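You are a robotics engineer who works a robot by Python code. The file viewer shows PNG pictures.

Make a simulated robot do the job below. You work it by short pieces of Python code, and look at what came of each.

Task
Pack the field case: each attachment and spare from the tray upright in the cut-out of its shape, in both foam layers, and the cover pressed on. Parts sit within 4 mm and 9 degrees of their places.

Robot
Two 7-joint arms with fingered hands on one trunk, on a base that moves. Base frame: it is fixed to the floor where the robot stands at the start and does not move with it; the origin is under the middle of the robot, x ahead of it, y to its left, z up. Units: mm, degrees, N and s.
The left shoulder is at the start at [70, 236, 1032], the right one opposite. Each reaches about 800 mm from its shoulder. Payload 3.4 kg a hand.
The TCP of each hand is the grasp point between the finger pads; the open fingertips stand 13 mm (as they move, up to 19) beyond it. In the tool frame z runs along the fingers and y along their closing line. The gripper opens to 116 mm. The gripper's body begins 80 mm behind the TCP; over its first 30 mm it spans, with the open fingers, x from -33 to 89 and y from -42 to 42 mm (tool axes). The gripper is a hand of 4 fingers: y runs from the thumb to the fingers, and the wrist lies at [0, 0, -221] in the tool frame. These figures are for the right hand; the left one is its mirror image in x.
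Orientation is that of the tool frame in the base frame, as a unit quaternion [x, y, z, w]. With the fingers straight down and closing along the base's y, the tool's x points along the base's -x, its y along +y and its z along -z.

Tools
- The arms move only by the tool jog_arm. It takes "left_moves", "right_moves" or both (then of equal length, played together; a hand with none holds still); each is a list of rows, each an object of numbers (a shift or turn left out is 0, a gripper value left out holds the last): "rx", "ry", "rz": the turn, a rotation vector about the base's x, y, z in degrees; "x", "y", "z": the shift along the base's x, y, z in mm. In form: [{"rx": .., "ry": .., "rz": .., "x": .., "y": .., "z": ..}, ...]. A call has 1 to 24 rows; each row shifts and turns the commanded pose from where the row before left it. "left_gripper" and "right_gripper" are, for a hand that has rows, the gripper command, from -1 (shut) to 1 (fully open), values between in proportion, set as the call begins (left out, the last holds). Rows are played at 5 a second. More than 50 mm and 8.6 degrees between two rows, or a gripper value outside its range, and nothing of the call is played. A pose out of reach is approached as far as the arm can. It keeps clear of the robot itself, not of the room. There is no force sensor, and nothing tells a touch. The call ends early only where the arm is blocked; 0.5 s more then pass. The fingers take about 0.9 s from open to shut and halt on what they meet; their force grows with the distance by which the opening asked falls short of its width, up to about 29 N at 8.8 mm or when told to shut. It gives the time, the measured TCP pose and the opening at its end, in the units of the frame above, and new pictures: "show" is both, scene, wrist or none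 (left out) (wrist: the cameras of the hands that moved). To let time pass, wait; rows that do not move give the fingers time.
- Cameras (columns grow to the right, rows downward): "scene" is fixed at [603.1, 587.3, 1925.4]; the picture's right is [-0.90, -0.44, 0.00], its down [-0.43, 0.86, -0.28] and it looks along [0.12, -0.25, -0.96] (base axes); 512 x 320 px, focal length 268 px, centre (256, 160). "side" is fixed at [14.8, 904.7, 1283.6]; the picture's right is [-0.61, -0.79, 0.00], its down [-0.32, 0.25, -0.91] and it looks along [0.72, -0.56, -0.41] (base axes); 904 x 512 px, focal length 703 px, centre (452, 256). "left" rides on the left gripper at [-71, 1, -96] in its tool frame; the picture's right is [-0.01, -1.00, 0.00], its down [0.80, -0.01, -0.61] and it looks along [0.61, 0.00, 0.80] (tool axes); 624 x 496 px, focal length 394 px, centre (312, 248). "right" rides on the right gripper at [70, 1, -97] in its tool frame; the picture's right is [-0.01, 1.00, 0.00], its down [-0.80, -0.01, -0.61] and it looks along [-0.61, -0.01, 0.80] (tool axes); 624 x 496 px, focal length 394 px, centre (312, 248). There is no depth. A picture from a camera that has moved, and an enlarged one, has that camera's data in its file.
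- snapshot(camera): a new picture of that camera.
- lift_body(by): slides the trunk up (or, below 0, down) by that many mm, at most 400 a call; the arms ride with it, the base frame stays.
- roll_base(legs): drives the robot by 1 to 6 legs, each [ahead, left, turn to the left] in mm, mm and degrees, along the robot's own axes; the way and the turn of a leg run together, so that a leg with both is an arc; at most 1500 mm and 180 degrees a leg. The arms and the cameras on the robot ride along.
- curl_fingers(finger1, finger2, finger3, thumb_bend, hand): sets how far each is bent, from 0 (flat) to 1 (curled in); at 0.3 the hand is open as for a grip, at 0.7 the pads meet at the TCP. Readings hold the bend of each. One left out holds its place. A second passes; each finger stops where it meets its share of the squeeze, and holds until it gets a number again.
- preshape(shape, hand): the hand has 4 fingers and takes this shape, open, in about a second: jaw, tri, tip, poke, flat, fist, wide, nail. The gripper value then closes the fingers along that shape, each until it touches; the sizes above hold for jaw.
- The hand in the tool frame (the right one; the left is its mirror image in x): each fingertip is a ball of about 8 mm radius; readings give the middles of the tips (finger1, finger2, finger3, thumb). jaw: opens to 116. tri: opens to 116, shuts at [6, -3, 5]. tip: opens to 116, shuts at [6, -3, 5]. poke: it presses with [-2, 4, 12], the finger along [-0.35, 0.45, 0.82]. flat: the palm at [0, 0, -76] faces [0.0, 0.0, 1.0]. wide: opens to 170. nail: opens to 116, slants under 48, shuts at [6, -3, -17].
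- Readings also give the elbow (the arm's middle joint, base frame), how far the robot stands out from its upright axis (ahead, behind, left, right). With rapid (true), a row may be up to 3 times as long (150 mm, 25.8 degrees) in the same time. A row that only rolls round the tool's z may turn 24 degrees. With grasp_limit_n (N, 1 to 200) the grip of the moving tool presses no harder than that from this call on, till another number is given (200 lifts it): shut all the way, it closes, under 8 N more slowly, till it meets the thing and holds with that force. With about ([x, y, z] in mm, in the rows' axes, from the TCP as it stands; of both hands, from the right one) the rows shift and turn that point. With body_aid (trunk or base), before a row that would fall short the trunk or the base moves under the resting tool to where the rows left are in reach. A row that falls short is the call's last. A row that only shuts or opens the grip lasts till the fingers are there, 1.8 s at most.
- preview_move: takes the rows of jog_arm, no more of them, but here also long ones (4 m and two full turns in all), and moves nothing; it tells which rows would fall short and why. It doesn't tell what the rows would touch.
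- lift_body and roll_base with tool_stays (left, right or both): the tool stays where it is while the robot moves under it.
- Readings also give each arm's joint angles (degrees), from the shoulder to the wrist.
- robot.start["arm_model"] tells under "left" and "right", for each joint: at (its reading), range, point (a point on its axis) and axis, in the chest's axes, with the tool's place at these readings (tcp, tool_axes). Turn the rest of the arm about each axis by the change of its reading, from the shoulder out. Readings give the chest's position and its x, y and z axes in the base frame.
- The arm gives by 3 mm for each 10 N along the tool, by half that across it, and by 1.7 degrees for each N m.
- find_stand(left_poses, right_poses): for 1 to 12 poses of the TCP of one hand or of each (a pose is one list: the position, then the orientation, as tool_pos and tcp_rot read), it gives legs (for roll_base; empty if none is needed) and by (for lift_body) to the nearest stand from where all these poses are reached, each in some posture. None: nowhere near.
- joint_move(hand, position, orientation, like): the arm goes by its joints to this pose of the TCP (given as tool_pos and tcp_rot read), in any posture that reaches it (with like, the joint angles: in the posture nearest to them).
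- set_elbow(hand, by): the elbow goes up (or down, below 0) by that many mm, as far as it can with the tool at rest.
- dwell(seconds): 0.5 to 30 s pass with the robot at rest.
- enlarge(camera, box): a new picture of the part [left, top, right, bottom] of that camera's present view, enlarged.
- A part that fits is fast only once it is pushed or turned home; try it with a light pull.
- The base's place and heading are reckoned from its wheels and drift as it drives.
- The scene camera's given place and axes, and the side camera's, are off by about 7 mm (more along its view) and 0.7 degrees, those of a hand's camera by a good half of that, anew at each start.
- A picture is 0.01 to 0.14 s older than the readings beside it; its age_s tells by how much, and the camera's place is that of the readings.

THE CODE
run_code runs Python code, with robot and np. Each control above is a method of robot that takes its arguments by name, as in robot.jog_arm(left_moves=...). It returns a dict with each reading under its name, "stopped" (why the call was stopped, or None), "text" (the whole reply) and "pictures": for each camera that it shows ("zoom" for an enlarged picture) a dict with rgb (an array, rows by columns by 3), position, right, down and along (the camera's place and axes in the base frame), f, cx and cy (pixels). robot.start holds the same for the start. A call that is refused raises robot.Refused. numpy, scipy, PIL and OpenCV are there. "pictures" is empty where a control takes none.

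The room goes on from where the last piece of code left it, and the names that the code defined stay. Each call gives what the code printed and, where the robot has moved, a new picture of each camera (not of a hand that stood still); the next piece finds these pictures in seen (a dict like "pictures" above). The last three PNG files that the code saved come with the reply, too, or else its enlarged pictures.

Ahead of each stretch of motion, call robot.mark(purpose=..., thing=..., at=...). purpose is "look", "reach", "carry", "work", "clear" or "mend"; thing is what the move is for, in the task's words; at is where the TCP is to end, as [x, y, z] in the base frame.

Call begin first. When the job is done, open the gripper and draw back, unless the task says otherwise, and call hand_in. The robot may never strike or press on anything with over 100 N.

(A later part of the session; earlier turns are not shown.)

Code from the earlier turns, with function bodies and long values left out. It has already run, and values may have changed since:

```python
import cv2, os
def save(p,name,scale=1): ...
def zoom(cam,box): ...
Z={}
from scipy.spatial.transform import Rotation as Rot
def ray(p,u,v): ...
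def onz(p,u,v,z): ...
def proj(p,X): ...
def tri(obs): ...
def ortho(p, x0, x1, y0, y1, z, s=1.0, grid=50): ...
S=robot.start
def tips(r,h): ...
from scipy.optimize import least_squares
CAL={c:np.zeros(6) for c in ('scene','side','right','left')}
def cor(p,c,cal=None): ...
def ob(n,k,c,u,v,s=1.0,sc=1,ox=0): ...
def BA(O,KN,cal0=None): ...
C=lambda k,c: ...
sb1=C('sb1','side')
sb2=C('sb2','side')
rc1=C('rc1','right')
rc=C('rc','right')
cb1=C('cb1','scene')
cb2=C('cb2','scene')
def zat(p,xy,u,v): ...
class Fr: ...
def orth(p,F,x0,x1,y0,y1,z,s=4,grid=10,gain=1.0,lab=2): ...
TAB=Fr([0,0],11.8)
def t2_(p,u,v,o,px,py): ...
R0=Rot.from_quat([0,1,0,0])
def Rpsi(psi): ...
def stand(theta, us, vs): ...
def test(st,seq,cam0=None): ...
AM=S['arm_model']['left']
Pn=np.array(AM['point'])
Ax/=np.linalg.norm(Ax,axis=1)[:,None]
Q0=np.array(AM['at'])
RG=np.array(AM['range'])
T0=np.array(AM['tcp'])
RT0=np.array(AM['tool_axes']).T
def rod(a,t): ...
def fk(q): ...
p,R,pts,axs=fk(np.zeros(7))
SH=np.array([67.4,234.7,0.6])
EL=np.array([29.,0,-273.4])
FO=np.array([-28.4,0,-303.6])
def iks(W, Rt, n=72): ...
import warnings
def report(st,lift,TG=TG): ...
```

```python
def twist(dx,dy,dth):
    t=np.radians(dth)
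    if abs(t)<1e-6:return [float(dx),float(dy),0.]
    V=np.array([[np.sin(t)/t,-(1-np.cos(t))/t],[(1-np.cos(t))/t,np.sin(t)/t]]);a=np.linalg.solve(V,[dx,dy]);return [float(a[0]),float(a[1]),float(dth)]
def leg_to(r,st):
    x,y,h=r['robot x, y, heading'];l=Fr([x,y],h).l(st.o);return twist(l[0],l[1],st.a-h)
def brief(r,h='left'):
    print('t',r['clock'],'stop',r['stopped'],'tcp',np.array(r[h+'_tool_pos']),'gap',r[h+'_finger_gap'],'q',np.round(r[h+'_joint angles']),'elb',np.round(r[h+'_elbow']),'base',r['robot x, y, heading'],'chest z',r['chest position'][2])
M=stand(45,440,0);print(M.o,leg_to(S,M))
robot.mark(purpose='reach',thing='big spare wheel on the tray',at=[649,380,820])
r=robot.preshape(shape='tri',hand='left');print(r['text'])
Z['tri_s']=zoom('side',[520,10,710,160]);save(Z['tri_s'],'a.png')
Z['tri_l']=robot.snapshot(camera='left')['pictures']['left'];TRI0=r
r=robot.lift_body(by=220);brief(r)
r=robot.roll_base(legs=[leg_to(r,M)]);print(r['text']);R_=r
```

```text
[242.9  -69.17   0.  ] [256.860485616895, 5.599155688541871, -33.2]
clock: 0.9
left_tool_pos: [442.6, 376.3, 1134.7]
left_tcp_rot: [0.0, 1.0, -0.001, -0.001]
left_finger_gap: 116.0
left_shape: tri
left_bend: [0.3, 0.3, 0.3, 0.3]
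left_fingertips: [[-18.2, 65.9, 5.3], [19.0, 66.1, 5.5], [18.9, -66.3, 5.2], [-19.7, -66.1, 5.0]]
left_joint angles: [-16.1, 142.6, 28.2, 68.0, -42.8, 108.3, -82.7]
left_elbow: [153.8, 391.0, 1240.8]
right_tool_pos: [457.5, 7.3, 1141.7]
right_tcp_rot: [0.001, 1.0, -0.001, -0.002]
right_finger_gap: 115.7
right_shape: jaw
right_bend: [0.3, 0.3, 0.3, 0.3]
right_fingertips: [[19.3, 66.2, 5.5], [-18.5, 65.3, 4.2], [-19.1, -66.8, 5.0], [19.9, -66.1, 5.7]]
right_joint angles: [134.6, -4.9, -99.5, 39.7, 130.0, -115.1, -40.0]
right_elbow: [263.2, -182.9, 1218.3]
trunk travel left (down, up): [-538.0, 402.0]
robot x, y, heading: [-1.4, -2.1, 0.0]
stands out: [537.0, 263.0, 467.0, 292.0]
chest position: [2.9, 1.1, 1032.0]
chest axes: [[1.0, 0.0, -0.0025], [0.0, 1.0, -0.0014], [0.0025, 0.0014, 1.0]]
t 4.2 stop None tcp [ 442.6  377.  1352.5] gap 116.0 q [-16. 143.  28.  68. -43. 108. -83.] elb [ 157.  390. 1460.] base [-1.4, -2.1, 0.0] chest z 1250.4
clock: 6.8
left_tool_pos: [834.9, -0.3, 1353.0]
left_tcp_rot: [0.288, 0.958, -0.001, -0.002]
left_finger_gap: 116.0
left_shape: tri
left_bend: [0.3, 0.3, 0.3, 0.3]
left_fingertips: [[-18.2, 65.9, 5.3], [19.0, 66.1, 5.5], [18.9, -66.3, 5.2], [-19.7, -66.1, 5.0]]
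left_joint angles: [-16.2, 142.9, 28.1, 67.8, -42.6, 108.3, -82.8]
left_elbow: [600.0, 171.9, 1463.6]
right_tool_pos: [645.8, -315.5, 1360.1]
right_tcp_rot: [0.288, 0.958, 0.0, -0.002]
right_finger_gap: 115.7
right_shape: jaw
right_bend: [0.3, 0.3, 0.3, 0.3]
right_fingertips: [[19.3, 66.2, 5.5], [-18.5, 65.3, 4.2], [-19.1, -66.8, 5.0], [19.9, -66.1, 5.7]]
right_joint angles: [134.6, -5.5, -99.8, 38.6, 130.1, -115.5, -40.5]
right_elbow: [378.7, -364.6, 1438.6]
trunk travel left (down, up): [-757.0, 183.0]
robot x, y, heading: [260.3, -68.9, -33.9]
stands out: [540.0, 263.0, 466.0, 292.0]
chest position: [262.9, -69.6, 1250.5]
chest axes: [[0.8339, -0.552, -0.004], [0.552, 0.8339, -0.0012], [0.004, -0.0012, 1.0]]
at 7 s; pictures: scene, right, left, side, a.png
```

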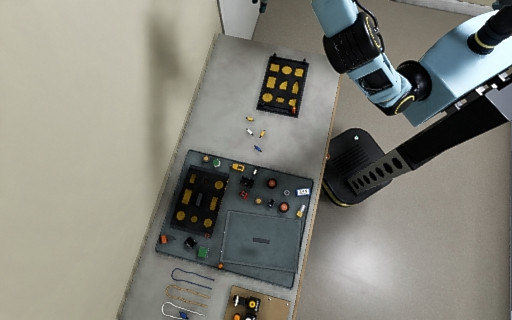

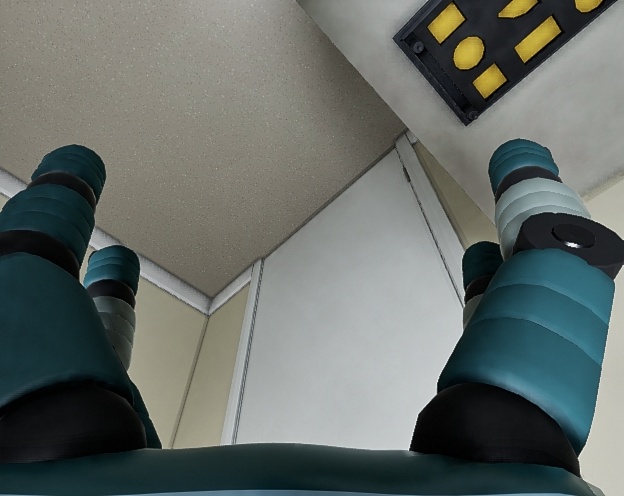

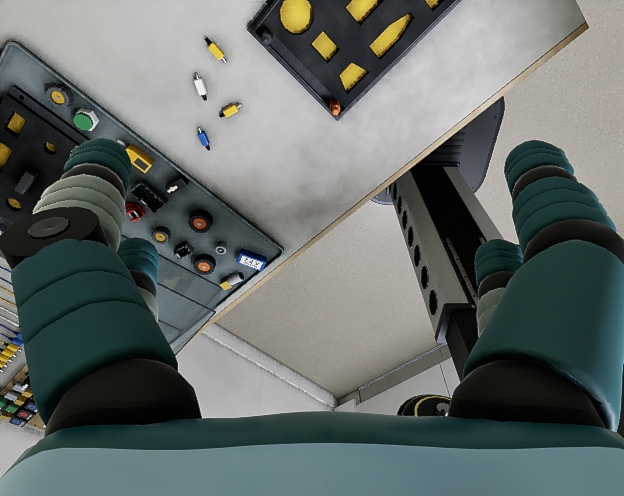

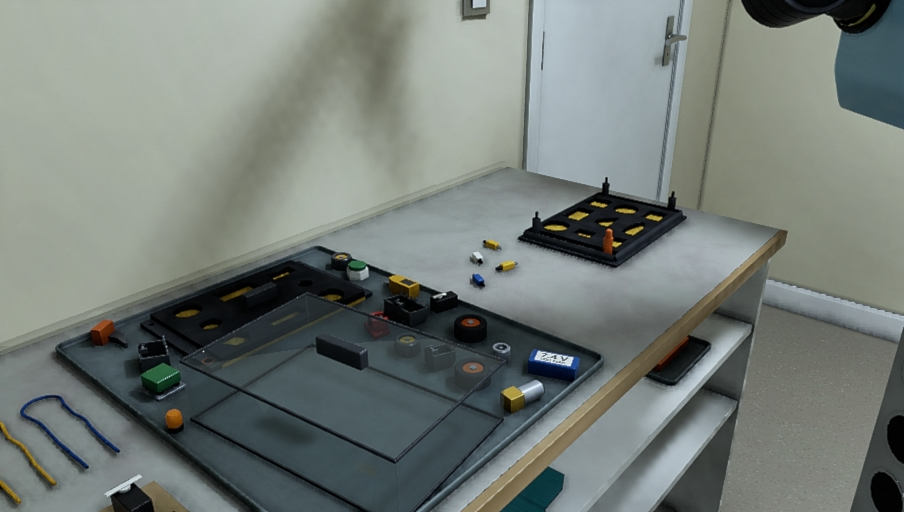

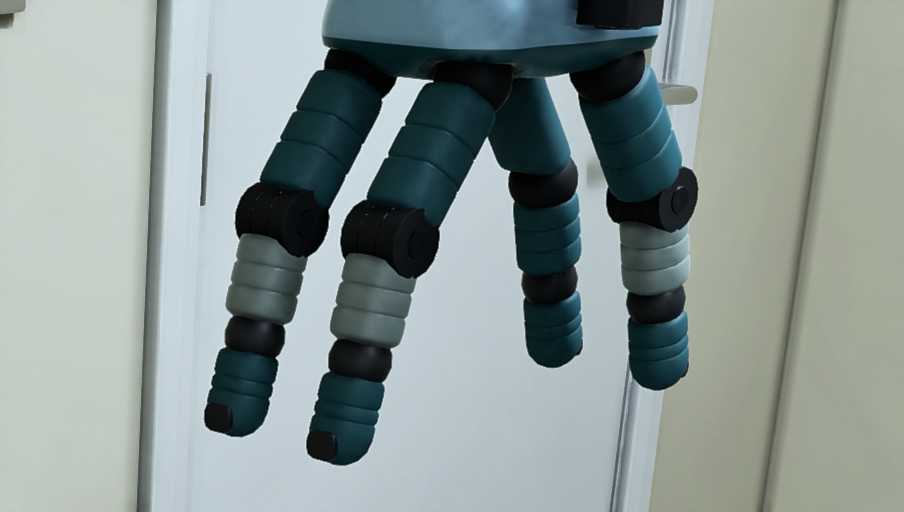

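```python
LIB=r'''
from scipy.ndimage import map_coordinates, gaussian_filter1d
def rect(a,b,cx=0,cy=0): return np.array([[a,b],[-a,b],[-a,-b],[a,-b]])/2+[cx,cy]
def ngon(r,n,cx=0,cy=0,a0=0): t=np.radians(a0)+np.arange(n)*2*np.pi/n;return np.c_[r*np.cos(t)+cx,r*np.sin(t)+cy]
def ccw(P):
    P=np.array(P,float);return P if np.sum(P[:,0]*np.roll(P[:,1],-1)-P[:,1]*np.roll(P[:,0],-1))>0 else P[::-1]
def planes2(P):
    E=np.roll(P,-1,0)-P;N=np.c_[E[:,1],-E[:,0]];N/=np.linalg.norm(N,axis=1)[:,None];return N,np.sum(N*P,1)
def grow(P,d):
    N,c=planes2(P);return np.array([np.linalg.solve([N[i-1],N[i]],[c[i-1]+d,c[i]+d]) for i in range(len(P))])
def inside(P,Q,m=0):
    N,c=planes2(P);return np.all(Q[:,:2]@N.T<=c+m,1)
def loop(P,z): return np.c_[P,np.broadcast_to(z,len(P))]
def lsegs(L): return [(L[i],L[(i+1)%len(L)]) for i in range(len(L))]
def samp(segs,step):
    Pp=[];T=[]
    for a,b in segs:
        a=np.array(a,float);b=np.array(b,float);l=np.linalg.norm(b-a)
        if l<1e-6:continue
        m=min(1.0,l*.25) if l>5 else 0
        n=max(1,int(round((l-2*m)/step)));s=(m+(np.arange(n)+.5)/n*(l-2*m))/l
        Pp.append(a+s[:,None]*(b-a));T.append(np.tile((b-a)/l,(n,1)))
    return (np.vstack(Pp),np.vstack(T)) if Pp else (np.zeros((0,3)),np.zeros((0,3)))
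def hit_prism(Pt,cam,P,z0,z1,sh=.35):
    N,c=planes2(P);N=np.vstack([np.c_[N,np.zeros(len(N))],[0,0,1],[0,0,-1]]);c=np.r_[c,z1,-z0]-sh
    D=cam-Pt;den=D@N.T;num=c-Pt@N.T
    with np.errstate(all='ignore'): t=num/den
    t0=np.max(np.where(den<0,t,0),1);t1=np.min(np.where(den>0,t,1),1)
    return t0<t1
def hit_caps(Pt,cam,caps,m=0.5):
    h=np.zeros(len(Pt),bool);D=Pt-cam;L=np.linalg.norm(D,axis=1);D=D/L[:,None]
    for a,b,r in caps:
        for s in np.linspace(0,1,max(2,int(np.linalg.norm(b-a)/4))):
            c=a+(b-a)*s-cam;t=np.clip(D@c,0,L);h|=np.linalg.norm(D*t[:,None]-c,axis=1)<r+m
    return h
def model_pts(M,cam,step=1.5):
    # returns points,tangents,kind (0: any edge; 1: yellow on the left of the tangent)
    segs=list(M.get('segs',[]))
    for P,z0,z1,fl in M.get('prisms',[]):
        if 'h' in fl: continue
        if 'T' not in fl: segs+=lsegs(loop(P,z1))
        if 'B' not in fl: segs+=lsegs(loop(P,z0))
        N,c=planes2(P);fr=(N@cam[:2]>c)
        for i in range(len(P)):
            if ('s' in fl and fr[i]!=fr[i-1]) or ('s' not in fl and (fr[i] or fr[i-1])): segs.append(([*P[i],z0],[*P[i],z1]))
    Pt,T=samp(segs,step);K=np.zeros(len(Pt),int)
    if 'cuts' in M:
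        zf,zw,zr=M['z']
        for name,P in M['cuts'].items():
            if name in M.get('full',()): continue
            G=grow(P,0.9);lv=[(P,zf),(P,zw),(G,zr)]
            for i,(Pi,zi) in enumerate(lv):
                a,t=samp(lsegs(loop(Pi,zi)),step);ok=np.ones(len(a),bool)
                for j,(Pj,zj) in enumerate(lv):
                    if j!=i: ok&=inside(Pj,a+(cam-a)*((zj-zi)/(cam[2]-zi)),0.0)
                Pt=np.vstack([Pt,a[ok]]);T=np.vstack([T,t[ok]]);K=np.r_[K,np.ones(ok.sum(),int)]
    ok=np.ones(len(Pt),bool)
    for P,z0,z1,fl in M.get('prisms',[]):
        if 'o' not in fl: ok&=~hit_prism(Pt,cam,P,z0,z1)
    return Pt[ok],T[ok],K[ok]
def pose(x,y,z,yaw,rx=0,ry=0):
    T=np.eye(4);T[:3,:3]=Rot.from_euler('xyz',[rx,ry,yaw],degrees=True).as_matrix();T[:3,3]=x,y,z;return T
def unpose(T):
    e=Rot.from_matrix(T[:3,:3]).as_euler('xyz',degrees=True);return np.array([*T[:3,3],e[2],e[0],e[1]])
def app(T,P): return np.asarray(P,float)@T[:3,:3].T+T[:3,3]
inv=np.linalg.inv
def visible(p,M,T,occ=(),caps=(),step=1.5):
    cam=app(inv(T),p['position']);Pt,Tn,K=model_pts(M,cam,step);W=app(T,Pt)
    ok=((W-p['position'])@p['along'])>10;uv=proj(p,W);H,Wd=p['rgb'].shape[:2]
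    ok&=(uv[:,0]>4)&(uv[:,0]<Wd-4)&(uv[:,1]>4)&(uv[:,1]<H-4)
    Pt,Tn,K,W=Pt[ok],Tn[ok],K[ok],W[ok];ok=np.ones(len(Pt),bool)
    if len(Pt):
        for M2,T2 in occ:
            Ti=inv(T2)
            for P,z0,z1,fl in M2.get('prisms',[]): ok&=~hit_prism(app(Ti,W),app(Ti,p['position']),P,z0,z1,-0.8)
        if len(caps): ok&=~hit_caps(W,p['position'],caps)
    return Pt[ok],Tn[ok],K[ok]
def match(p,T,Pt,Tn,K,rmm,thr=4):
    if not len(Pt): return Pt,np.zeros((0,2)),np.zeros((0,2)),np.zeros(0)
    W=app(T,Pt);uv=proj(p,W);t=proj(p,app(T,Pt+Tn*.2))-uv;t/=np.linalg.norm(t,axis=1)[:,None]+1e-9;n=np.c_[t[:,1],-t[:,0]]
    mpp=((W-p['position'])@p['along'])/p['f'];rp=max(1.6,rmm/np.median(mpp));s=np.arange(-np.ceil(rp)-3,np.ceil(rp)+3.01,.5)
    if '_f' not in p: p['_f']=255*(p['rgb'].astype(np.float32)/255)**.75
    Q=uv[:,None,None,:]+s[None,:,None,None]*n[:,None,None,:]+np.array([-1.5,0,1.5])[None,None,:,None]*t[:,None,None,:]-.5
    pr=np.stack([map_coordinates(p['_f'][...,c],[Q[...,1],Q[...,0]],order=1,mode='nearest').mean(2) for c in range(3)],-1)
    g=gaussian_filter1d(pr,1.6,axis=1,order=1,mode='nearest')*2
    G=np.where(K[:,None]==1,np.maximum(0,(g[...,0]+g[...,1])/2-.5*g[...,2]),np.sqrt((g**2).mean(-1)))
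    pk=(G>=np.roll(G,1,1))&(G>np.roll(G,-1,1))&(np.abs(s)<=rp)
    sc_=np.where(pk,np.minimum(G,np.where(K==1,100,25)[:,None])*np.exp(-.5*(s/(rp*.7))**2),0);i=np.clip(sc_.argmax(1),1,len(s)-2);a=np.arange(len(i))
    g0,g1,g2=G[a,i-1],G[a,i],G[a,i+1];off=s[i]+.5*np.clip(.5*(g0-g2)/(g0-2*g1+g2-1e-9),-1,1)
    ok=(sc_.max(1)>0)&(g1>np.where(K==1,3*thr,thr))
    return Pt[ok],n[ok],(uv+off[:,None]*n)[ok],mpp[ok]
def solve(build,x0,sig,rs=(4,2.5,1.5,.9),sg=.25,xp=None,step=1.5):
    # build(x)-> list of (pic,model,T,occ,caps)
    x=np.array(x0,float);xp=x.copy() if xp is None else np.array(xp,float);sig=np.array(sig,float)
    for rmm in rs:
        cs_=[match(p,T,*visible(p,M,T,occ,caps,step),rmm) for p,M,T,occ,caps in build(x)]
        def res(x): return [np.sum((proj(b[0],app(b[2],c[0]))-c[2])*c[1],1)*c[3] for b,c in zip(build(x),cs_)]
        def f(x):
            out=[]
            for e,c in zip(res(x),cs_):
                s_=np.maximum(max(sg,rmm/4),c[3]*.5);e=e/s_;out.append(np.sign(e)*np.sqrt(np.log1p(e*e))*.5)
            return np.concatenate(out+[(x-xp)/sig])
        s=least_squares(f,x,x_scale=np.minimum(sig,1),max_nfev=25);x=s.x
    e=res(x);sd=np.sqrt(np.diag(np.linalg.inv(s.jac.T@s.jac)))
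    return x,sd,[(len(a),round(float(np.median(np.abs(a))),2) if len(a) else None) for a in e]
def overlay(p,items,box=None,scale=None,gain=1.3,size=700,caps=(),pad=12):
    pts=[proj(p,app(T,visible(p,M,T,occ,caps,1.2)[0])) for M,T,occ in items]
    H,W=p['rgb'].shape[:2]
    if box is None:
        a=pts[0] if len(pts[0]) else np.array([[0,0],[W,H]]);lo=a.min(0);hi=a.max(0);m=max(pad,.12*(hi-lo).max());box=[lo[0]-m,lo[1]-m,hi[0]+m,hi[1]+m]
    x0,y0,x1,y1=int(max(0,box[0])),int(max(0,box[1])),int(min(W,box[2])),int(min(H,box[3]))
    s=scale or size/max(x1-x0,y1-y0)
    im=cv2.resize((255*(p['rgb'][y0:y1,x0:x1]/255.)**(1/gain)).astype(np.uint8),None,fx=s,fy=s,interpolation=cv2.INTER_CUBIC)
    for a,col in zip(pts,[(255,0,255),(0,255,255),(255,60,60),(60,255,60)]*9):
        for u,v in a: cv2.circle(im,(int(((u-x0)*s-.5)*8),int(((v-y0)*s-.5)*8)),8,col,-1,cv2.LINE_AA,3)
    return im
def hcat(ims):
    h=max(i.shape[0] for i in ims);return np.hstack([np.pad(i,((0,h-i.shape[0]),(0,4),(0,0))) for i in ims])
def vcat(ims):
    w=max(i.shape[1] for i in ims);return np.vstack([np.pad(i,((0,4),(0,w-i.shape[1]),(0,0))) for i in ims])
'''
open('lib1.py','w').write(LIB);exec(LIB)
SLOT={'wA':(58,80),'wb':(58,0),'cmp':(58,-80),'nb':(0,80),'rip':(0,0),'wB':(0,-80),'cp':(-58,80),'hm':(-58,0),'mb':(-58,-80)}
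CUT={'wA':ngon(23.2,12),'wB':ngon(23.2,12),'wb':rect(34.4,60.4),'cmp':rect(40.3,40.3),'nb':rect(34.4,24.4),'mb':rect(34.4,44.4),
'rip':ccw([(15.2,25),(15.2,5.5),(8,-9),(-12,-25),(-15,-22.5),(-15.2,25)]),'cp':ccw([(14.2,13),(14.2,-13),(-14.2,-22.8),(-14.2,22.8)]),
'hm':ccw([(12.3,34.2),(12.3,-4),(4,-34.2),(-4,-34.2),(-12.3,-4),(-12.3,34.2)])}
def cyl(r,z0,z1,cx=0,cy=0,fl=''): return (ngon(r,32,cx,cy),z0,z1,'s'+fl)
POSTS=[cyl(7.5 if (a,b)==(-70,128) else 7.0,10,33.6,a,b,'B') for a in(70,-70) for b in (128,-128)]+[cyl(4.7 if (a,b)==(-70,128) else 2.7,33.6,45,a,b,'T') for a in(70,-70) for b in (128,-128)]
MC={'cuts':{k:CUT[k]+SLOT[k] for k in CUT},'z':(0,8,9.8),'prisms':POSTS,'full':set()}
TC=pose(799.64,-65.43,808.7,13)
pics=[rc,rc1,cb1,cb2,sb1,sb2]
x,sd_,e=solve(lambda x:[(p,MC,pose(*x),(),()) for p in pics],unpose(TC)[:4],[3,3,3,2]);print(x,sd_,e);TC=pose(*x)
save(overlay(rc,[(MC,TC,())],size=1400),'a.png');save(overlay(sb2,[(MC,TC,())],size=1400),'b.png')
```

```text
[799.71 -65.44 808.36  12.93] [0.03 0.03 0.03 0.01] [(1025, 0.27), (639, 0.14), (705, 0.29), (568, 0.36), (704, 0.22), (693, 0.25)]
at 7 s; pictures: a.png, b.png
```

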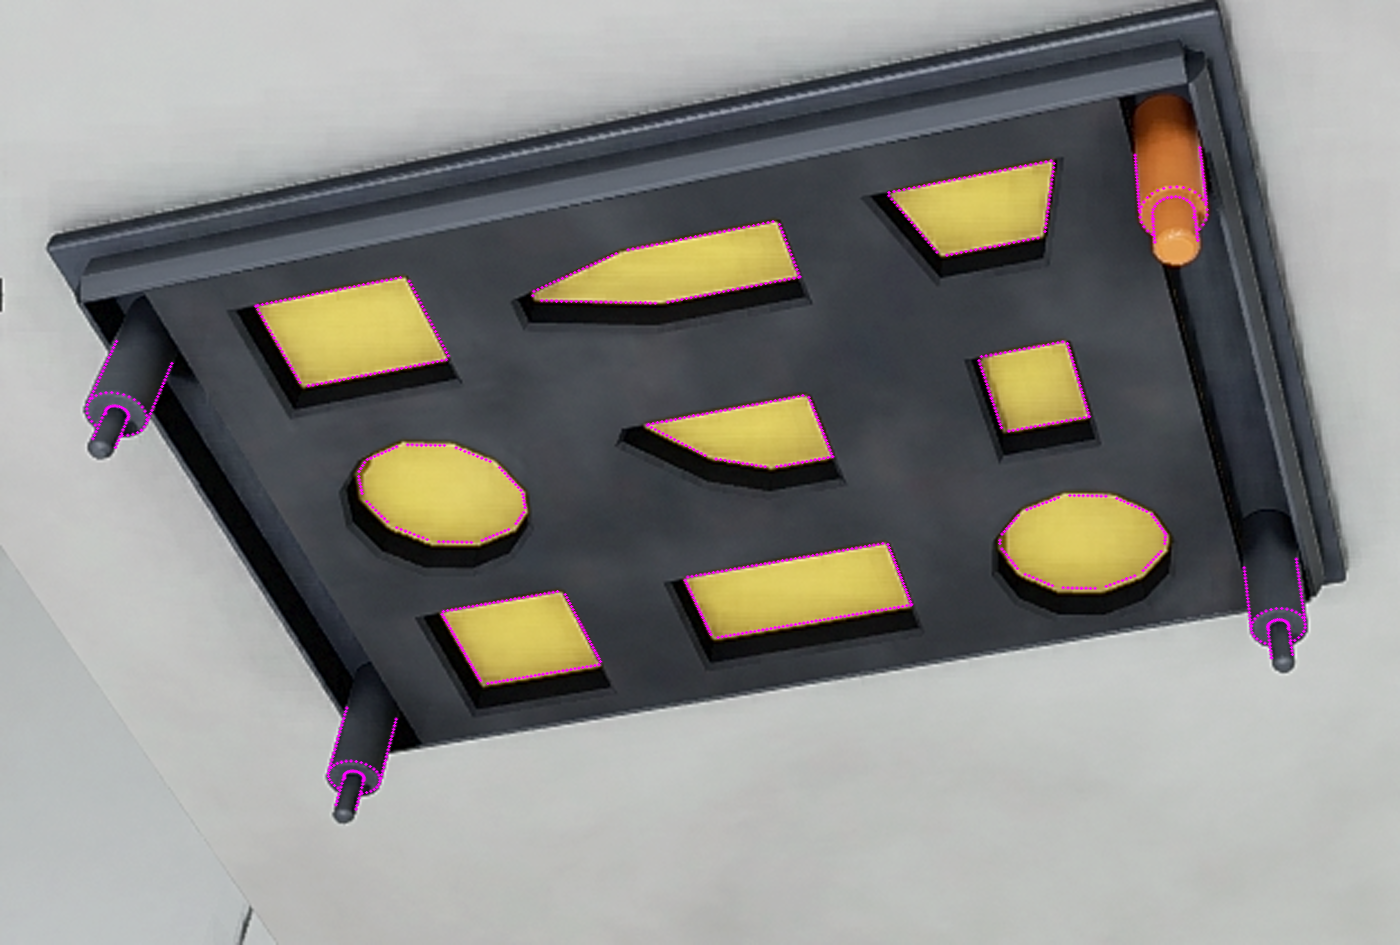

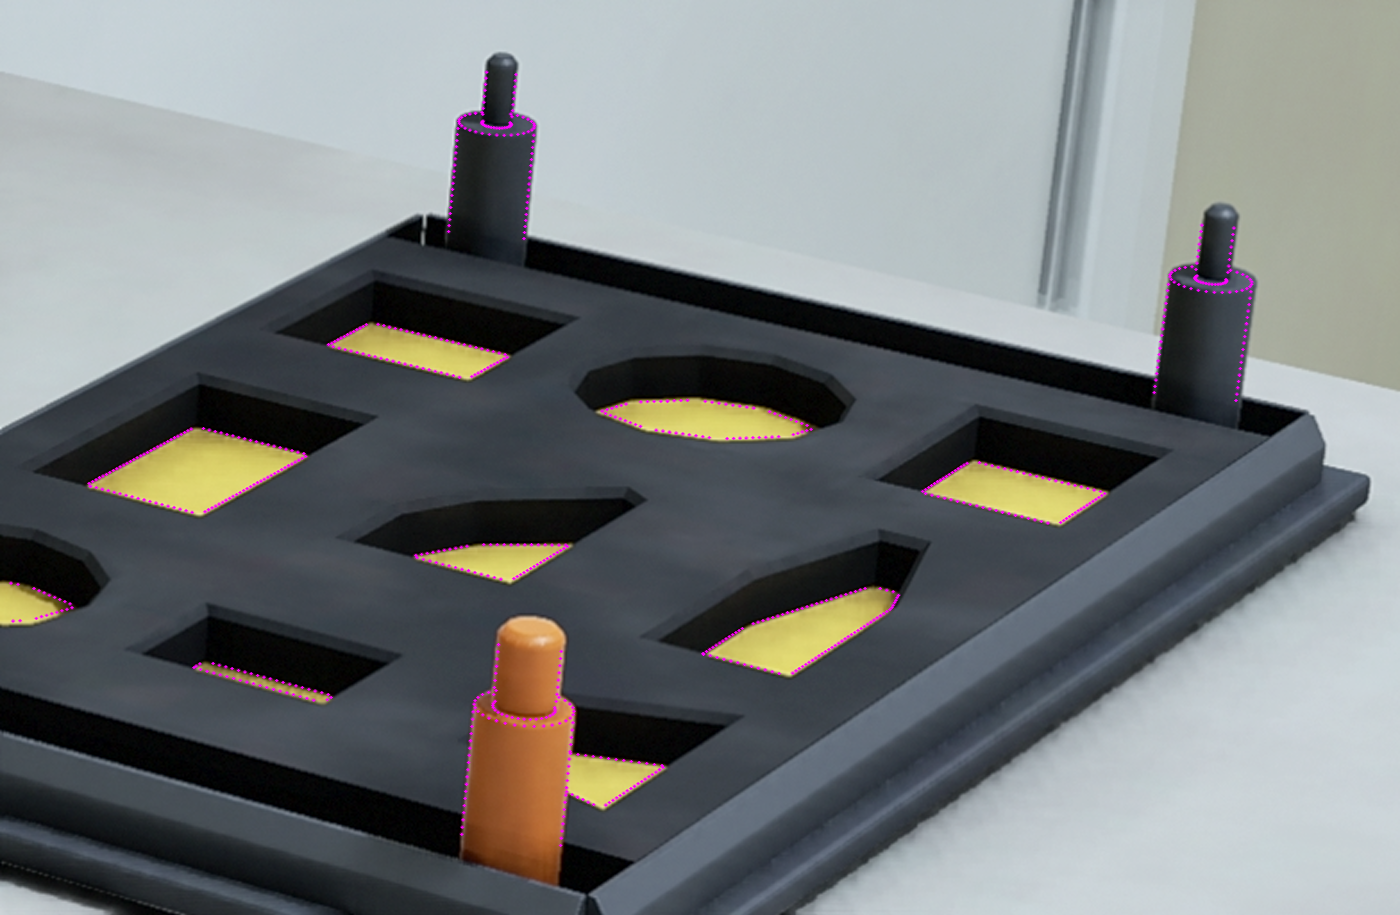

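```python
LIB2=r'''
def m_wheel(r,h,ri,c=1.5):
    return {'prisms':[cyl(r,c,h-c,fl='TB'),cyl(r-c,0,h,fl='h')],'segs':lsegs(loop(ngon(r-c,32),h))+lsegs(loop(ngon(ri,32),h))+lsegs(loop(ngon(r,32),h-c))+lsegs(loop(ngon(r,32),c)),'h':h}
def m_bucket(w,d=31.6,hb=24,hf=21.6):
    a=d/2;b=w/2;pr=[(-a,hb),(-a,6.5),(-a+6,0),(a-6,0),(a,7),(a,hf)];sg=[]
    for y in(b,-b): sg+=lsegs(np.array([(x,y,z) for x,z in pr]))
    for x,z in [pr[0],pr[1],pr[4],pr[5]]: sg.append(((x,b,z),(x,-b,z)))
    return {'prisms':[(rect(d,w),6.5,hf,'h'),(rect(d-11.8,w),0,8,'h'),(rect(1.5,w,-a+.75,0),20,hb,'h')],'segs':sg,'h':28}
def m_box(a,b,h,lab=None):
    return {'prisms':[(rect(a,b),0,h,'')],'segs':lsegs(loop(rect(*lab),h)) if lab else [],'h':h}
def m_motor():
    r=9.3;t=np.radians(np.arange(0,360,15));ring=np.c_[r*np.cos(t),np.full(24,-26.),10+r*np.sin(t)]
    return {'prisms':[(rect(20,20,0,16),0,20,''),(rect(13,32,0,-10),3.5,16.5,'h')],'segs':lsegs(ring),'hcyl':(r,10,-26,6),'h':20}
MD={'wA':m_wheel(21.3,22,13.6),'wB':m_wheel(21.3,22,13.6),'sA':m_wheel(16.3,20,10.4),'sB':m_wheel(16.3,20,10.4),'idl':m_wheel(11.4,20.5,7.2),
'wb':m_bucket(58),'nb':m_bucket(21.6),'mb':m_bucket(41.6),
'hm':{'prisms':[(ccw([(11,32.5),(11,-4),(7.5,-15),(-7.5,-15),(-11,-4),(-11,32.5)]),0,22,'')],'segs':lsegs(loop(rect(14,21.5,0,18.2),22)),'h':22},
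'cp':{'prisms':[(ccw([(12.8,11.8),(12.8,-11.8),(-12.8,-20.6),(-12.8,20.6)]),0,8,''),(rect(22,3.6,0,8.2),8,25,'B'),(rect(22,3.6,0,-8.2),8,25,'B')],'h':25},
'cmp':{'prisms':[(rect(37.4,37.4),0,4,''),(rect(31,31),10.5,23.7,'')],'h':24},
'rip':{'prisms':[(rect(27.6,13,0,17),0,23.3,''),(ccw([(13,10.5),(13,4.5),(6.5,-8.2),(-2,-2.5),(-2,10.5)]),0,8.5,'h'),(ccw([(6.5,-8.2),(-12,-23.3),(-13.8,-21.5),(-2,-2.5)]),0,8.5,'h')],
  'segs':[((13,10.5,8.5),(13,4.5,8.5)),((13,4.5,8.5),(6.5,-8.2,8.5)),((6.5,-8.2,8.5),(-12,-23.3,8.5)),((6.5,-8.2,0),(-12,-23.3,0)),((13,4.5,0),(6.5,-8.2,0)),((-13.8,-21.5,8.5),(-2,-2.5,8.5)),((-13.8,-21.5,0),(-2,-2.5,0))],'h':23.3},
'srv':m_box(17,37,20),'bat':m_box(27.4,57.4,20,(20.5,44)),'mot':m_motor(),
'hex':{'prisms':[(ngon(17,6,a0=30),0,14.5,''),cyl(13.8,14.5,20.5)],'h':21},
'bea':{'prisms':[cyl(8.7,0,6),cyl(8,6,18,fl='TB')],'h':22}}
_mp=model_pts
def model_pts(M,cam,step=1.5):
    if 'hcyl' in M:
        r,zc,y0,y1=M['hcyl'];d=np.array([cam[0],cam[2]-zc]);L=np.linalg.norm(d);a=np.arctan2(d[1],d[0]);b=np.arccos(r/L)
        M=dict(M);M['segs']=M['segs']+[((r*np.cos(t),y0,zc+r*np.sin(t)),(r*np.cos(t),y1,zc+r*np.sin(t))) for t in(a+b,a-b)]
    return _mp(M,cam,step)
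ROUND={'wA','wB','sA','sB','idl','bea'}
'''
open('lib2.py','w').write(LIB2);exec(LIB2)
ZT=802.3
init={'wA':(713.2,239.6,0),'wB':(641.8,323.4,0),'sA':(1012.2,203.5,0),'sB':(748.8,324.5,0),'idl':(644.4,263.9,0),'wb':(813.8,259.6,-97.5),'nb':(696,320,-107),'mb':(969.3,550,-112.5),'hm':(877,208,87.8),'cp':(814.4,313.3,-115),'cmp':(910.7,572,6),'rip':(1060.7,554.2,-58.7),'srv':(791.4,203.8,-15),'bat':(579.8,243.7,-69.9),'mot':(573.2,318.5,-12.3),'hex':(964.5,211,-2),'bea':(830,601,0)}
PT={k:pose(*TAB.w([u,v,ZT]),a+11.8) for k,(u,v,a) in init.items()}
def zoomat(cam,W,mag=6):
    p=cor(robot.snapshot(camera=cam)['pictures'][cam],cam);u,v=proj(p,W);H,Wd=p['rgb'].shape[:2];w,h=Wd/mag/2,H/mag/2
    u=np.clip(u,w,Wd-w);v=np.clip(v,h,H-h)
    return cor(zoom(cam,[int(u-w),int(v-h),int(u+w),int(v+h)]),cam)
FX={};ims=[]
for k in init:
    W=PT[k][:3,3]+[0,0,10];FX[k]=[zoomat('scene',W),zoomat('side',W)]
    occ=[(MD[j],PT[j]) for j in init if j!=k and np.linalg.norm(PT[j][:3,3]-W)<100]
    x,sd_,e=solve(lambda x:[(p,MD[k],pose(*x),occ,()) for p in FX[k]],unpose(PT[k])[:4],[3,3,.7,.01 if k in ROUND else 3],rs=(2,1.3,.9))
    PT[k]=pose(*x);print(k,TAB.l(x[:3]),round(x[3]-11.8,1),e)
    ims.append(hcat([overlay(p,[(MD[k],PT[k],occ)],size=245,gain=1.5) for p in FX[k]]))
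save(vcat([hcat(ims[i:i+3]) for i in(0,3,6)]),'a.png');save(vcat([hcat(ims[i:i+3]) for i in(9,12,15)]),'b.png')
```

```text
wA [712.8  240.28 802.75] 0.0 [(247, 0.28), (247, 0.18)]
wB [641.72 323.63 802.96] -0.0 [(286, 0.35), (171, 0.25)]
sA [1011.45  204.2   802.04] -0.0 [(183, 0.36), (159, 0.11)]
sB [748.59 324.61 802.73] -0.0 [(191, 0.43), (138, 0.13)]
idl [644.58 263.97 802.33] -0.0 [(108, 0.18), (113, 0.1)]
wb [814.15 259.84 802.01] -97.3 [(144, 0.25), (178, 0.13)]
nb [695.99 321.02 802.2 ] -107.5 [(120, 0.18), (75, 0.21)]
mb [969.19 550.05 801.71] -112.0 [(156, 0.33), (153, 0.18)]
hm [877.25 207.5  801.87] 87.8 [(208, 0.2), (175, 0.29)]
cp [815.05 313.21 801.9 ] -114.1 [(232, 0.31), (115, 0.25)]
cmp [910.7  572.27 802.31] 6.4 [(241, 0.29), (246, 0.21)]
rip [1060.35  554.77  802.11] -60.0 [(154, 0.42), (155, 0.28)]
srv [790.92 204.24 802.74] -14.8 [(126, 0.24), (110, 0.21)]
bat [579.53 243.56 802.23] -69.5 [(267, 0.19), (273, 0.21)]
mot [572.56 318.96 802.61] -13.3 [(155, 0.37), (165, 0.27)]
hex [964.96 211.39 802.8 ] 0.6 [(221, 0.39), (209, 0.26)]
bea [830.27 602.26 803.43] -0.0 [(61, 0.27), (55, 0.17)]
at 7 s; pictures: a.png, b.png
```

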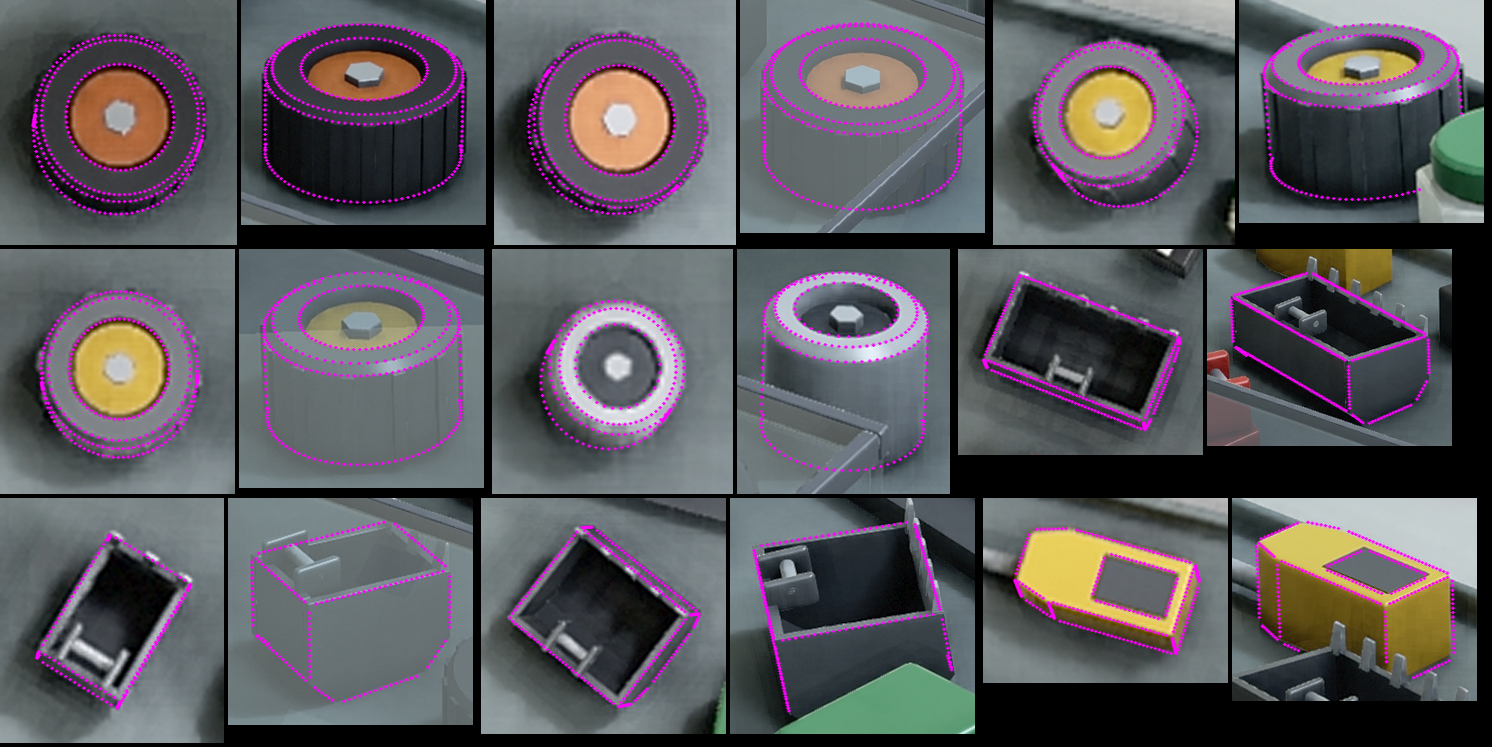

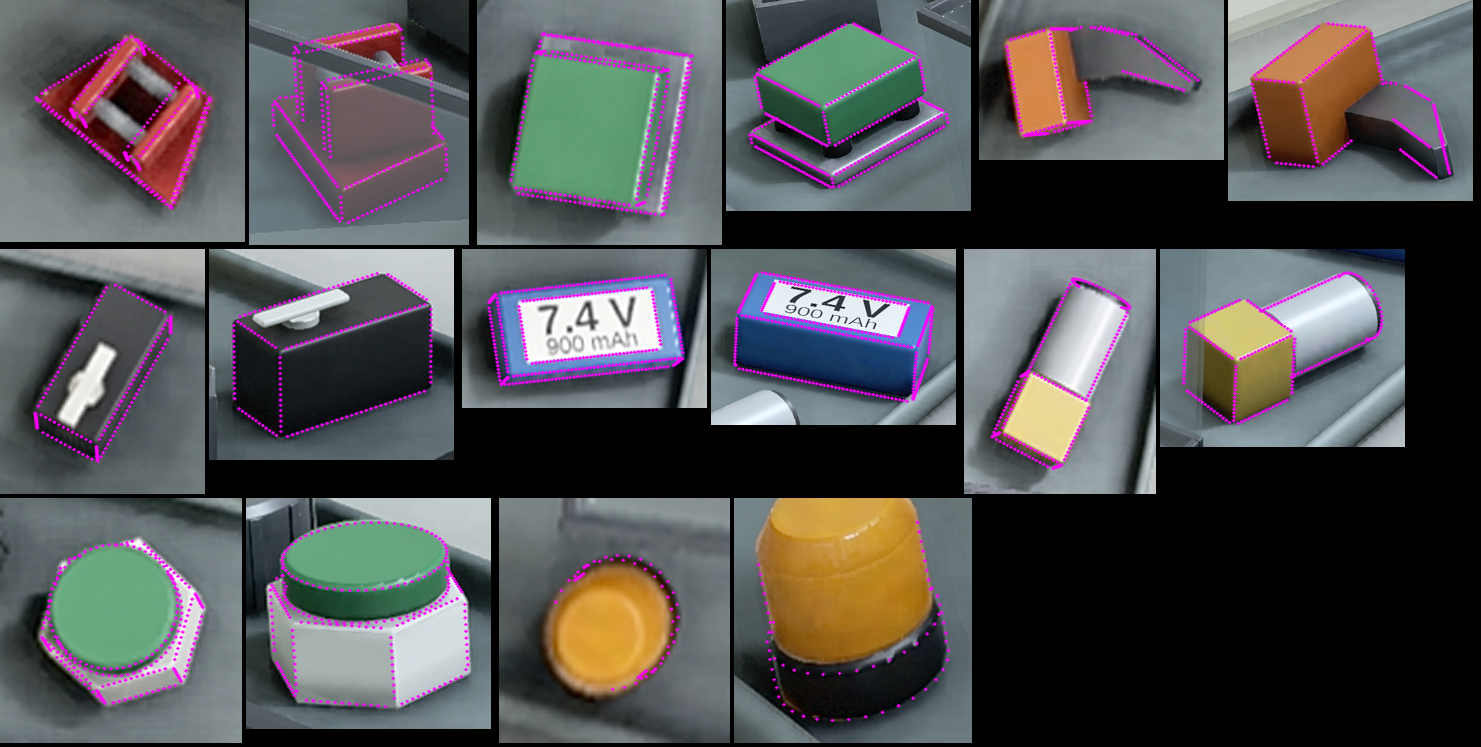

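```python
def Ttool(r,h='left'):
    T=np.eye(4);T[:3,:3]=Rot.from_quat(r[h+'_tcp_rot']).as_matrix();T[:3,3]=r[h+'_tool_pos'];return T
ts=C('tri_s','side');Ti=inv(Ttool(TRI0))
def onx(p,u,v,x):
    o,d=ray(p,u,v);o=app(Ti,o);d=Ti[:3,:3]@d;return o+d*(x-o[0])/d[0]
for n,u,v,x in [('tip',236,407,-19),('dip',254,336,-19),('pip',282,220,-19),('mcp',358,68,-19),('tip2',340,436,19),('dip2',360,361,19),('pip2',390,240,19),('mcp2',472,78,19),('th tip',553,339,-19),('th dip',549,285,-19),('th pip',543,184,-19),('f3 tip',658,360,19),('f3dip',656,303,19),('f3pip',652,198,19),('f3mcp',607,70,19)]:
    print(n,onx(ts,u,v,x).round(1))
def grab(cam,boxes=()):
    s=robot.snapshot(camera=cam);ps=[s['pictures'][cam]]+[zoom(cam,list(b)) for b in boxes];return ps
G1=grab('left',[(235,0,475,190),(0,60,200,220),(120,150,300,300)]);G1r=grab('right',[(380,0,624,190)])
print(robot.snapshot(camera='left').keys())
```

```text
tip [-19.   66.    5.7]
dip [-19.   60.7 -12.6]
pip [-19.   52.6 -42.1]
mcp [-19.   27.3 -78.6]
tip2 [19.  66.8  5.9]
dip2 [ 19.   61.3 -12.6]
pip2 [ 19.   53.5 -42.1]
mcp2 [ 19.   27.4 -79.4]
th tip [-19.  -67.5   5.4]
th dip [-19.  -62.9 -11.2]
th pip [-19.  -55.1 -41. ]
f3 tip [ 19.  -66.4   4.9]
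f3dip [ 19. -62. -12.]
f3pip [ 19.  -54.  -41.9]
f3mcp [ 19.  -27.4 -77.6]
dict_keys(['stopped', 'text', 'taken', 'pictures'])
at 7 s; pictures: 118_zoom.png, 119_zoom.png, 121_zoom.png
```

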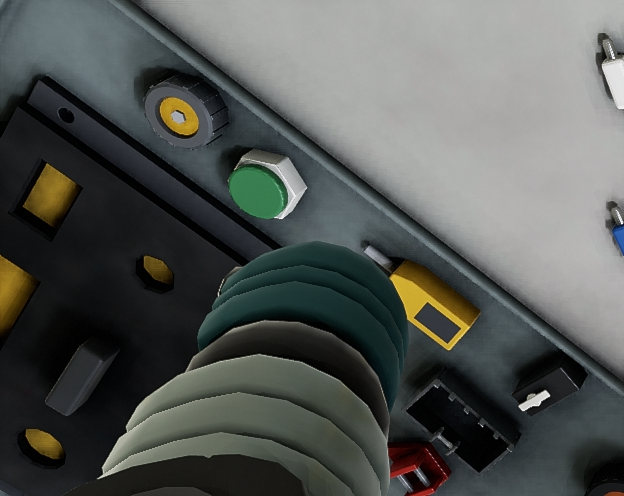

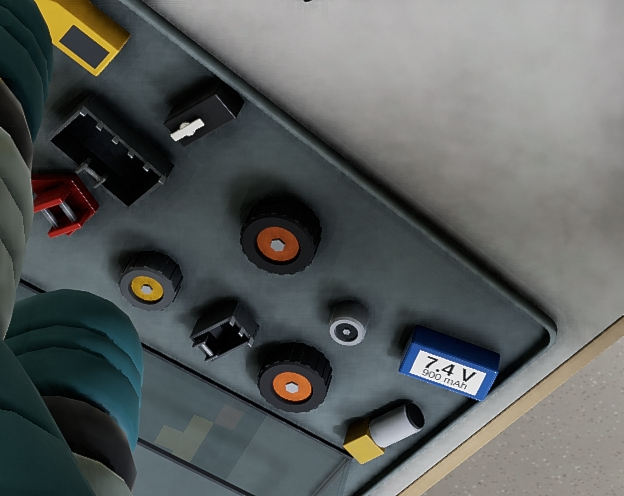

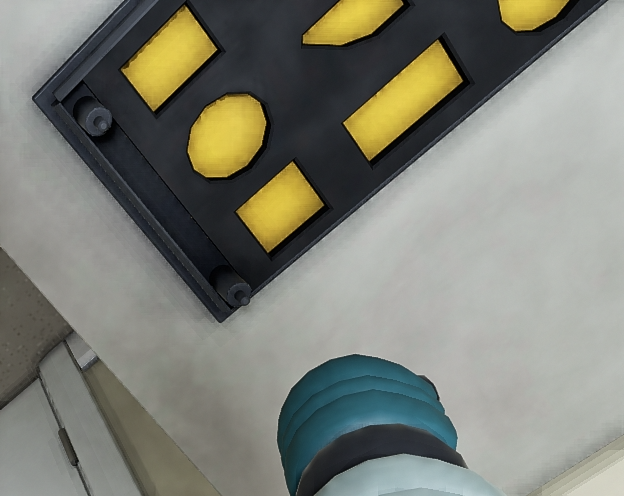

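```python
LIB3=r'''
MCP=np.array([[-19,27,-78],[19,27,-78],[19,-27,-78],[-19,-27,-78.]])
def fcaps(tp,T=np.eye(4),h='left'):
    out=[]
    for B,t in zip(MCP*([1,1,1] if h=='left' else [-1,1,1]),np.array(tp,float)):
        d=t-B;D=min(np.linalg.norm(d),93.4);e=d/np.linalg.norm(d);o=np.array([0,np.sign(B[1]),0.]);o-=e*(o@e);o/=np.linalg.norm(o)
        a=(44.5**2-49**2+D*D)/(2*D);P=B+e*a+o*np.sqrt(max(0,44.5**2-a*a));Dp=P+(t-P)*.62
        B,P,Dp,t=app(T,[B,P,Dp,t]);out+=[(B,P,12),(P,P+1e-3,14),(P,Dp,10.5),(Dp,t,9)]
    return out
def allcaps(r,h='left'):
    T=Ttool(r,h);return fcaps(r[h+'_fingertips'],T,h)+[(app(T,[a,-25,-92]),app(T,[a,25,-92]),17) for a in(-17,0,17)]
def EP(e,c): # drift about the point c (the base)
    return pose(c[0]+e[0],c[1]+e[1],e[3] if len(e)>3 else 0,e[2])@pose(-c[0],-c[1],0,0)
'''
open('lib3.py','w').write(LIB3);exec(LIB3)
R1=R_;cL=allcaps(R1);cR=allcaps(R1,'right');b1=R1['robot x, y, heading']
near=['wA','wB','sA','sB','idl','wb','nb','hm','srv','bat','mot','hex']
def build(x,only=False):
    cal={'left':x[3:9],'right':x[9:15]};Ei=inv(EP(x[:3],b1));o=[]
    pl=[cor(p,'left',cal) for p in G1[1:]];pr=cor(G1r[1],'right',cal)
    o+=[(pl[0],MC,Ei@TC,(),cL),(pr,MC,Ei@TC,(),cR)]
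    if not only:
        o+=[(pl[1],MD[k],Ei@PT[k],(),cL) for k in('sA','hex','hm','srv')]+[(pl[2],MD[k],Ei@PT[k],(),cL) for k in('wA','wB','sB','idl','srv','bat','mot','wb')]
    return o
for p in G1+G1r:p['_f']=255*(p['rgb'].astype(np.float32)/255)**.75
x0=np.r_[0,0,0,np.zeros(6),CAL['right']];sig=[15,15,2,.3,.3,.3,2.7,2.7,4.4,.15,.15,.15,1,1,1.5]
x,sd_,e=solve(lambda x:build(x,True),x0,sig,rs=(14,10,7,4,2.5,1.5));print(x,e)
x,sd_,e=solve(build,x,sig,rs=(6,4,2.5,1.5,1),xp=x0);print(x,sd_,e,sep='\n')
B=build(x);save(hcat([overlay(B[0][0],[(MC,B[0][2],())],caps=cL,box=[0,0,624,496],scale=1.1),overlay(B[-1][0],[(b[1],b[2],()) for b in B[6:]],caps=cL,box=[0,0,624,496],scale=1.1)]),'a.png')
```

```text
[ -2.85   1.24   0.57  -0.37  -0.16   0.78   0.37   3.22 -15.54   0.2    0.05   0.12  -0.65   0.85  -4.55] [(449, 0.29), (650, 0.12)]
[-4.22 -0.56  0.66  0.04 -0.57 -0.02  5.93  2.82 -8.71  0.21  0.06  0.23  0.11  0.83 -3.93]
[1.41 1.54 0.13 0.02 0.09 0.11 1.27 1.24 0.96 0.08 0.1  0.11 0.94 0.89 0.96]
[(442, 0.21), (641, 0.12), (190, 0.32), (207, 0.29), (159, 0.16), (95, 0.31), (273, 0.47), (288, 0.35), (191, 0.23), (126, 0.23), (88, 0.36), (273, 0.3), (148, 0.42), (116, 0.46)]
at 7 s; pictures: a.png
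```

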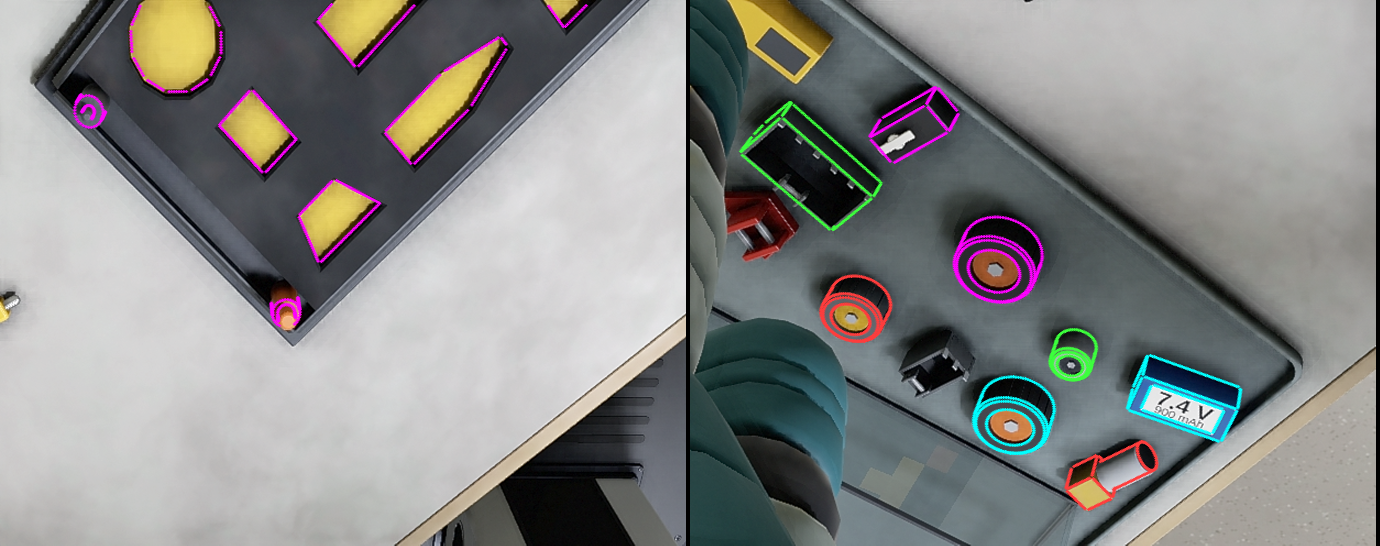

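```python
def m_tip(c,r,cam,axis,amax=75):
    d=c-cam;L=np.linalg.norm(d);d=d/L;u=axis-d*(axis@d);u/=np.linalg.norm(u);w=np.cross(d,u)
    cc=c-d*r*r/L;rr=r*np.sqrt(1-r*r/L/L);t=np.radians(np.arange(-amax,amax+1,5));Pp=cc+rr*(np.cos(t)[:,None]*u+np.sin(t)[:,None]*w)
    return {'segs':list(zip(Pp[:-1],Pp[1:]))}
NT=np.array([[-19,66,5],[19,66,5],[19,-66,5],[-19,-66,5.]])
Tt1=Ttool(R1);camT=app(inv(Tt1),G1[0]['position']);print(camT)
GT=grab('left',[(30,120,230,280),(430,120,624,280)])
for p in GT:p['_f']=255*(p['rgb'].astype(np.float32)/255)**.75
def tipmodels(rad): return [m_tip(t,rad,camT+[-2,0,-4],np.array([0,.27*np.sign(t[1]),.96]),55) for t in NT]
for rad in (8,8.5):
    TM=tipmodels(rad)
    def bt(x): return [(cor(GT[1 if i<2 else 2],'left',{'left':x}),TM[i],Tt1,(),()) for i in range(4)]
    xt,sd_,e=solve(bt,[0,-.3,0,-1.5,1.5,-5],[.3,.3,.3,2.7,2.7,4.4],rs=(3,2,1,.6),xp=np.zeros(6));print(rad,xt,sd_,e)
B=bt(xt);save(hcat([overlay(B[i][0],[(B[i][1],Tt1,()),(B[i+1][1],Tt1,())],box=[0,0,624,496],scale=1) for i in(0,2)]),'a.png')
```

```text
[-71.5    1.14 -95.74]
8 [-0.04 -0.11 -0.09 -2.18  1.92 -5.15] [0.24 0.24 0.08 0.69 0.56 0.3 ] [(22, 0.05), (21, 0.11), (16, 0.14), (16, 0.24)]
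8.5 [-0.06 -0.14 -0.06 -2.05  1.35 -4.87] [0.24 0.24 0.08 0.69 0.56 0.31] [(22, 0.04), (21, 0.05), (16, 0.2), (17, 0.24)]
at 7 s; pictures: a.png
```

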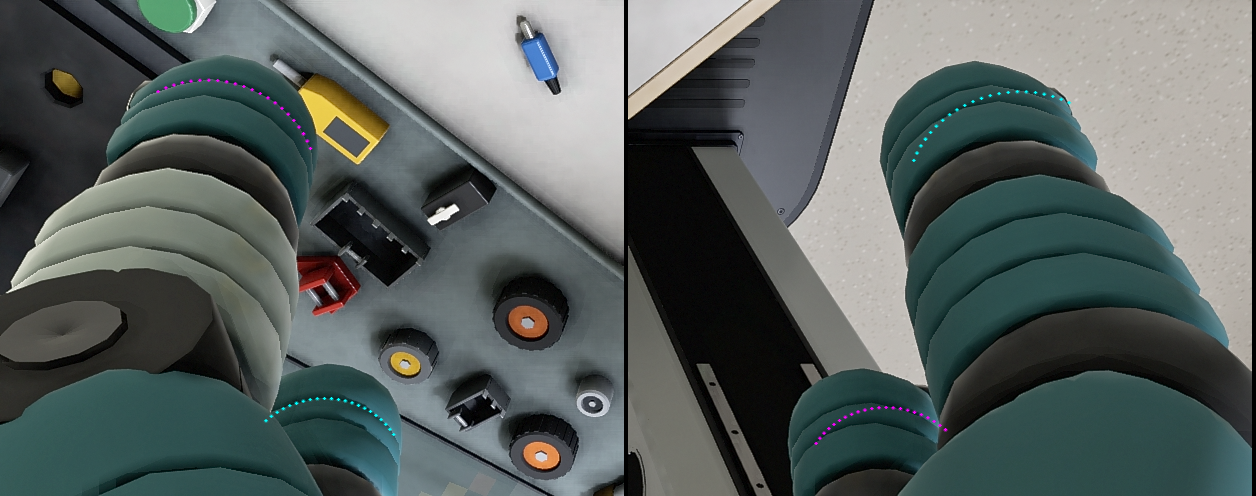

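```python
for rad in (8,8.5):
    TM=tipmodels(rad)
    xt,sd_,e=solve(bt,[0,0,0,-1.5,4.2,-5.5],[.3,.3,.3,2.7,2.7,4.4],rs=(1.2,1,.6),xp=np.zeros(6));print(rad,xt,sd_,e)
B=bt(xt);save(hcat([overlay(B[i][0],[(B[i][1],Tt1,()),(B[i+1][1],Tt1,())],box=[0,0,624,496],scale=1) for i in(0,2)]),'a.png')
def build2(x): return build(x)+bt(x[3:9])*3
x1=np.r_[-4,0,.6,xt,CAL['right']]
x,sd_,e=solve(lambda x:build(x,True)+bt(x[3:9])*3,x1,sig,rs=(1.2,),xp=x0)
x=np.r_[x[:3],0.04,-.3,0,-1,4,-7,x[9:]]
x,sd_,e=solve(build,x,[15,15,2,.3,.3,.3,.3,.3,1,.15,.15,.15,1,1,1.5],rs=(8,6,4,2.5,1.5,1),xp=np.r_[0,0,0,xt,CAL['right']]);print(x,sd_,e,sep='\n')
x,sd_,e=solve(build2,x,sig,rs=(1.2,1),xp=x0);print(x,sd_,e,sep='\n')
```

```text
8 [-0.06 -0.04 -0.14 -1.05  2.72 -5.17] [0.26 0.25 0.09 0.74 0.6  0.36] [(17, 0.33), (13, 0.22), (20, 0.1), (18, 0.34)]
8.5 [-0.15 -0.09 -0.08 -2.79  3.53 -5.69] [0.27 0.27 0.12 0.77 0.6  0.38] [(21, 0.15), (7, 0.19), (9, 0.26), (12, 0.26)]
[-7.58 -5.7   0.51  0.04 -0.42 -0.12 -2.39  3.7  -8.32  0.24  0.43  0.29  3.77 -0.16 -1.86]
[0.42 1.35 0.12 0.02 0.08 0.1  0.29 0.29 0.4  0.07 0.09 0.1  0.73 0.79 0.75]
[(431, 0.25), (641, 0.14), (192, 0.28), (209, 0.31), (105, 0.21), (100, 0.32), (273, 0.46), (287, 0.34), (191, 0.24), (125, 0.23), (87, 0.34), (273, 0.35), (146, 0.39), (67, 0.45)]
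[-8.18 -5.82  0.55  0.08 -0.4  -0.06 -3.01  3.77 -9.11  0.22  0.42  0.33  3.83 -0.03 -1.59]
[0.23 0.7  0.06 0.02 0.05 0.05 0.16 0.09 0.19 0.07 0.07 0.07 0.68 0.74 0.72]
[(437, 0.21), (639, 0.14), (191, 0.32), (207, 0.29), (84, 0.18), (101, 0.32), (268, 0.44), (285, 0.34), (176, 0.23), (125, 0.25), (88, 0.35), (273, 0.37), (145, 0.36), (62, 0.45), (19, 0.34), (11, 0.59), (13, 0.56), (22, 0.32), (19, 0.34), (11, 0.59), (13, 0.56), (22, 0.32), (19, 0.34), (11, 0.59), (13, 0.56), (22, 0.32)]
at 7 s; pictures: a.png
```

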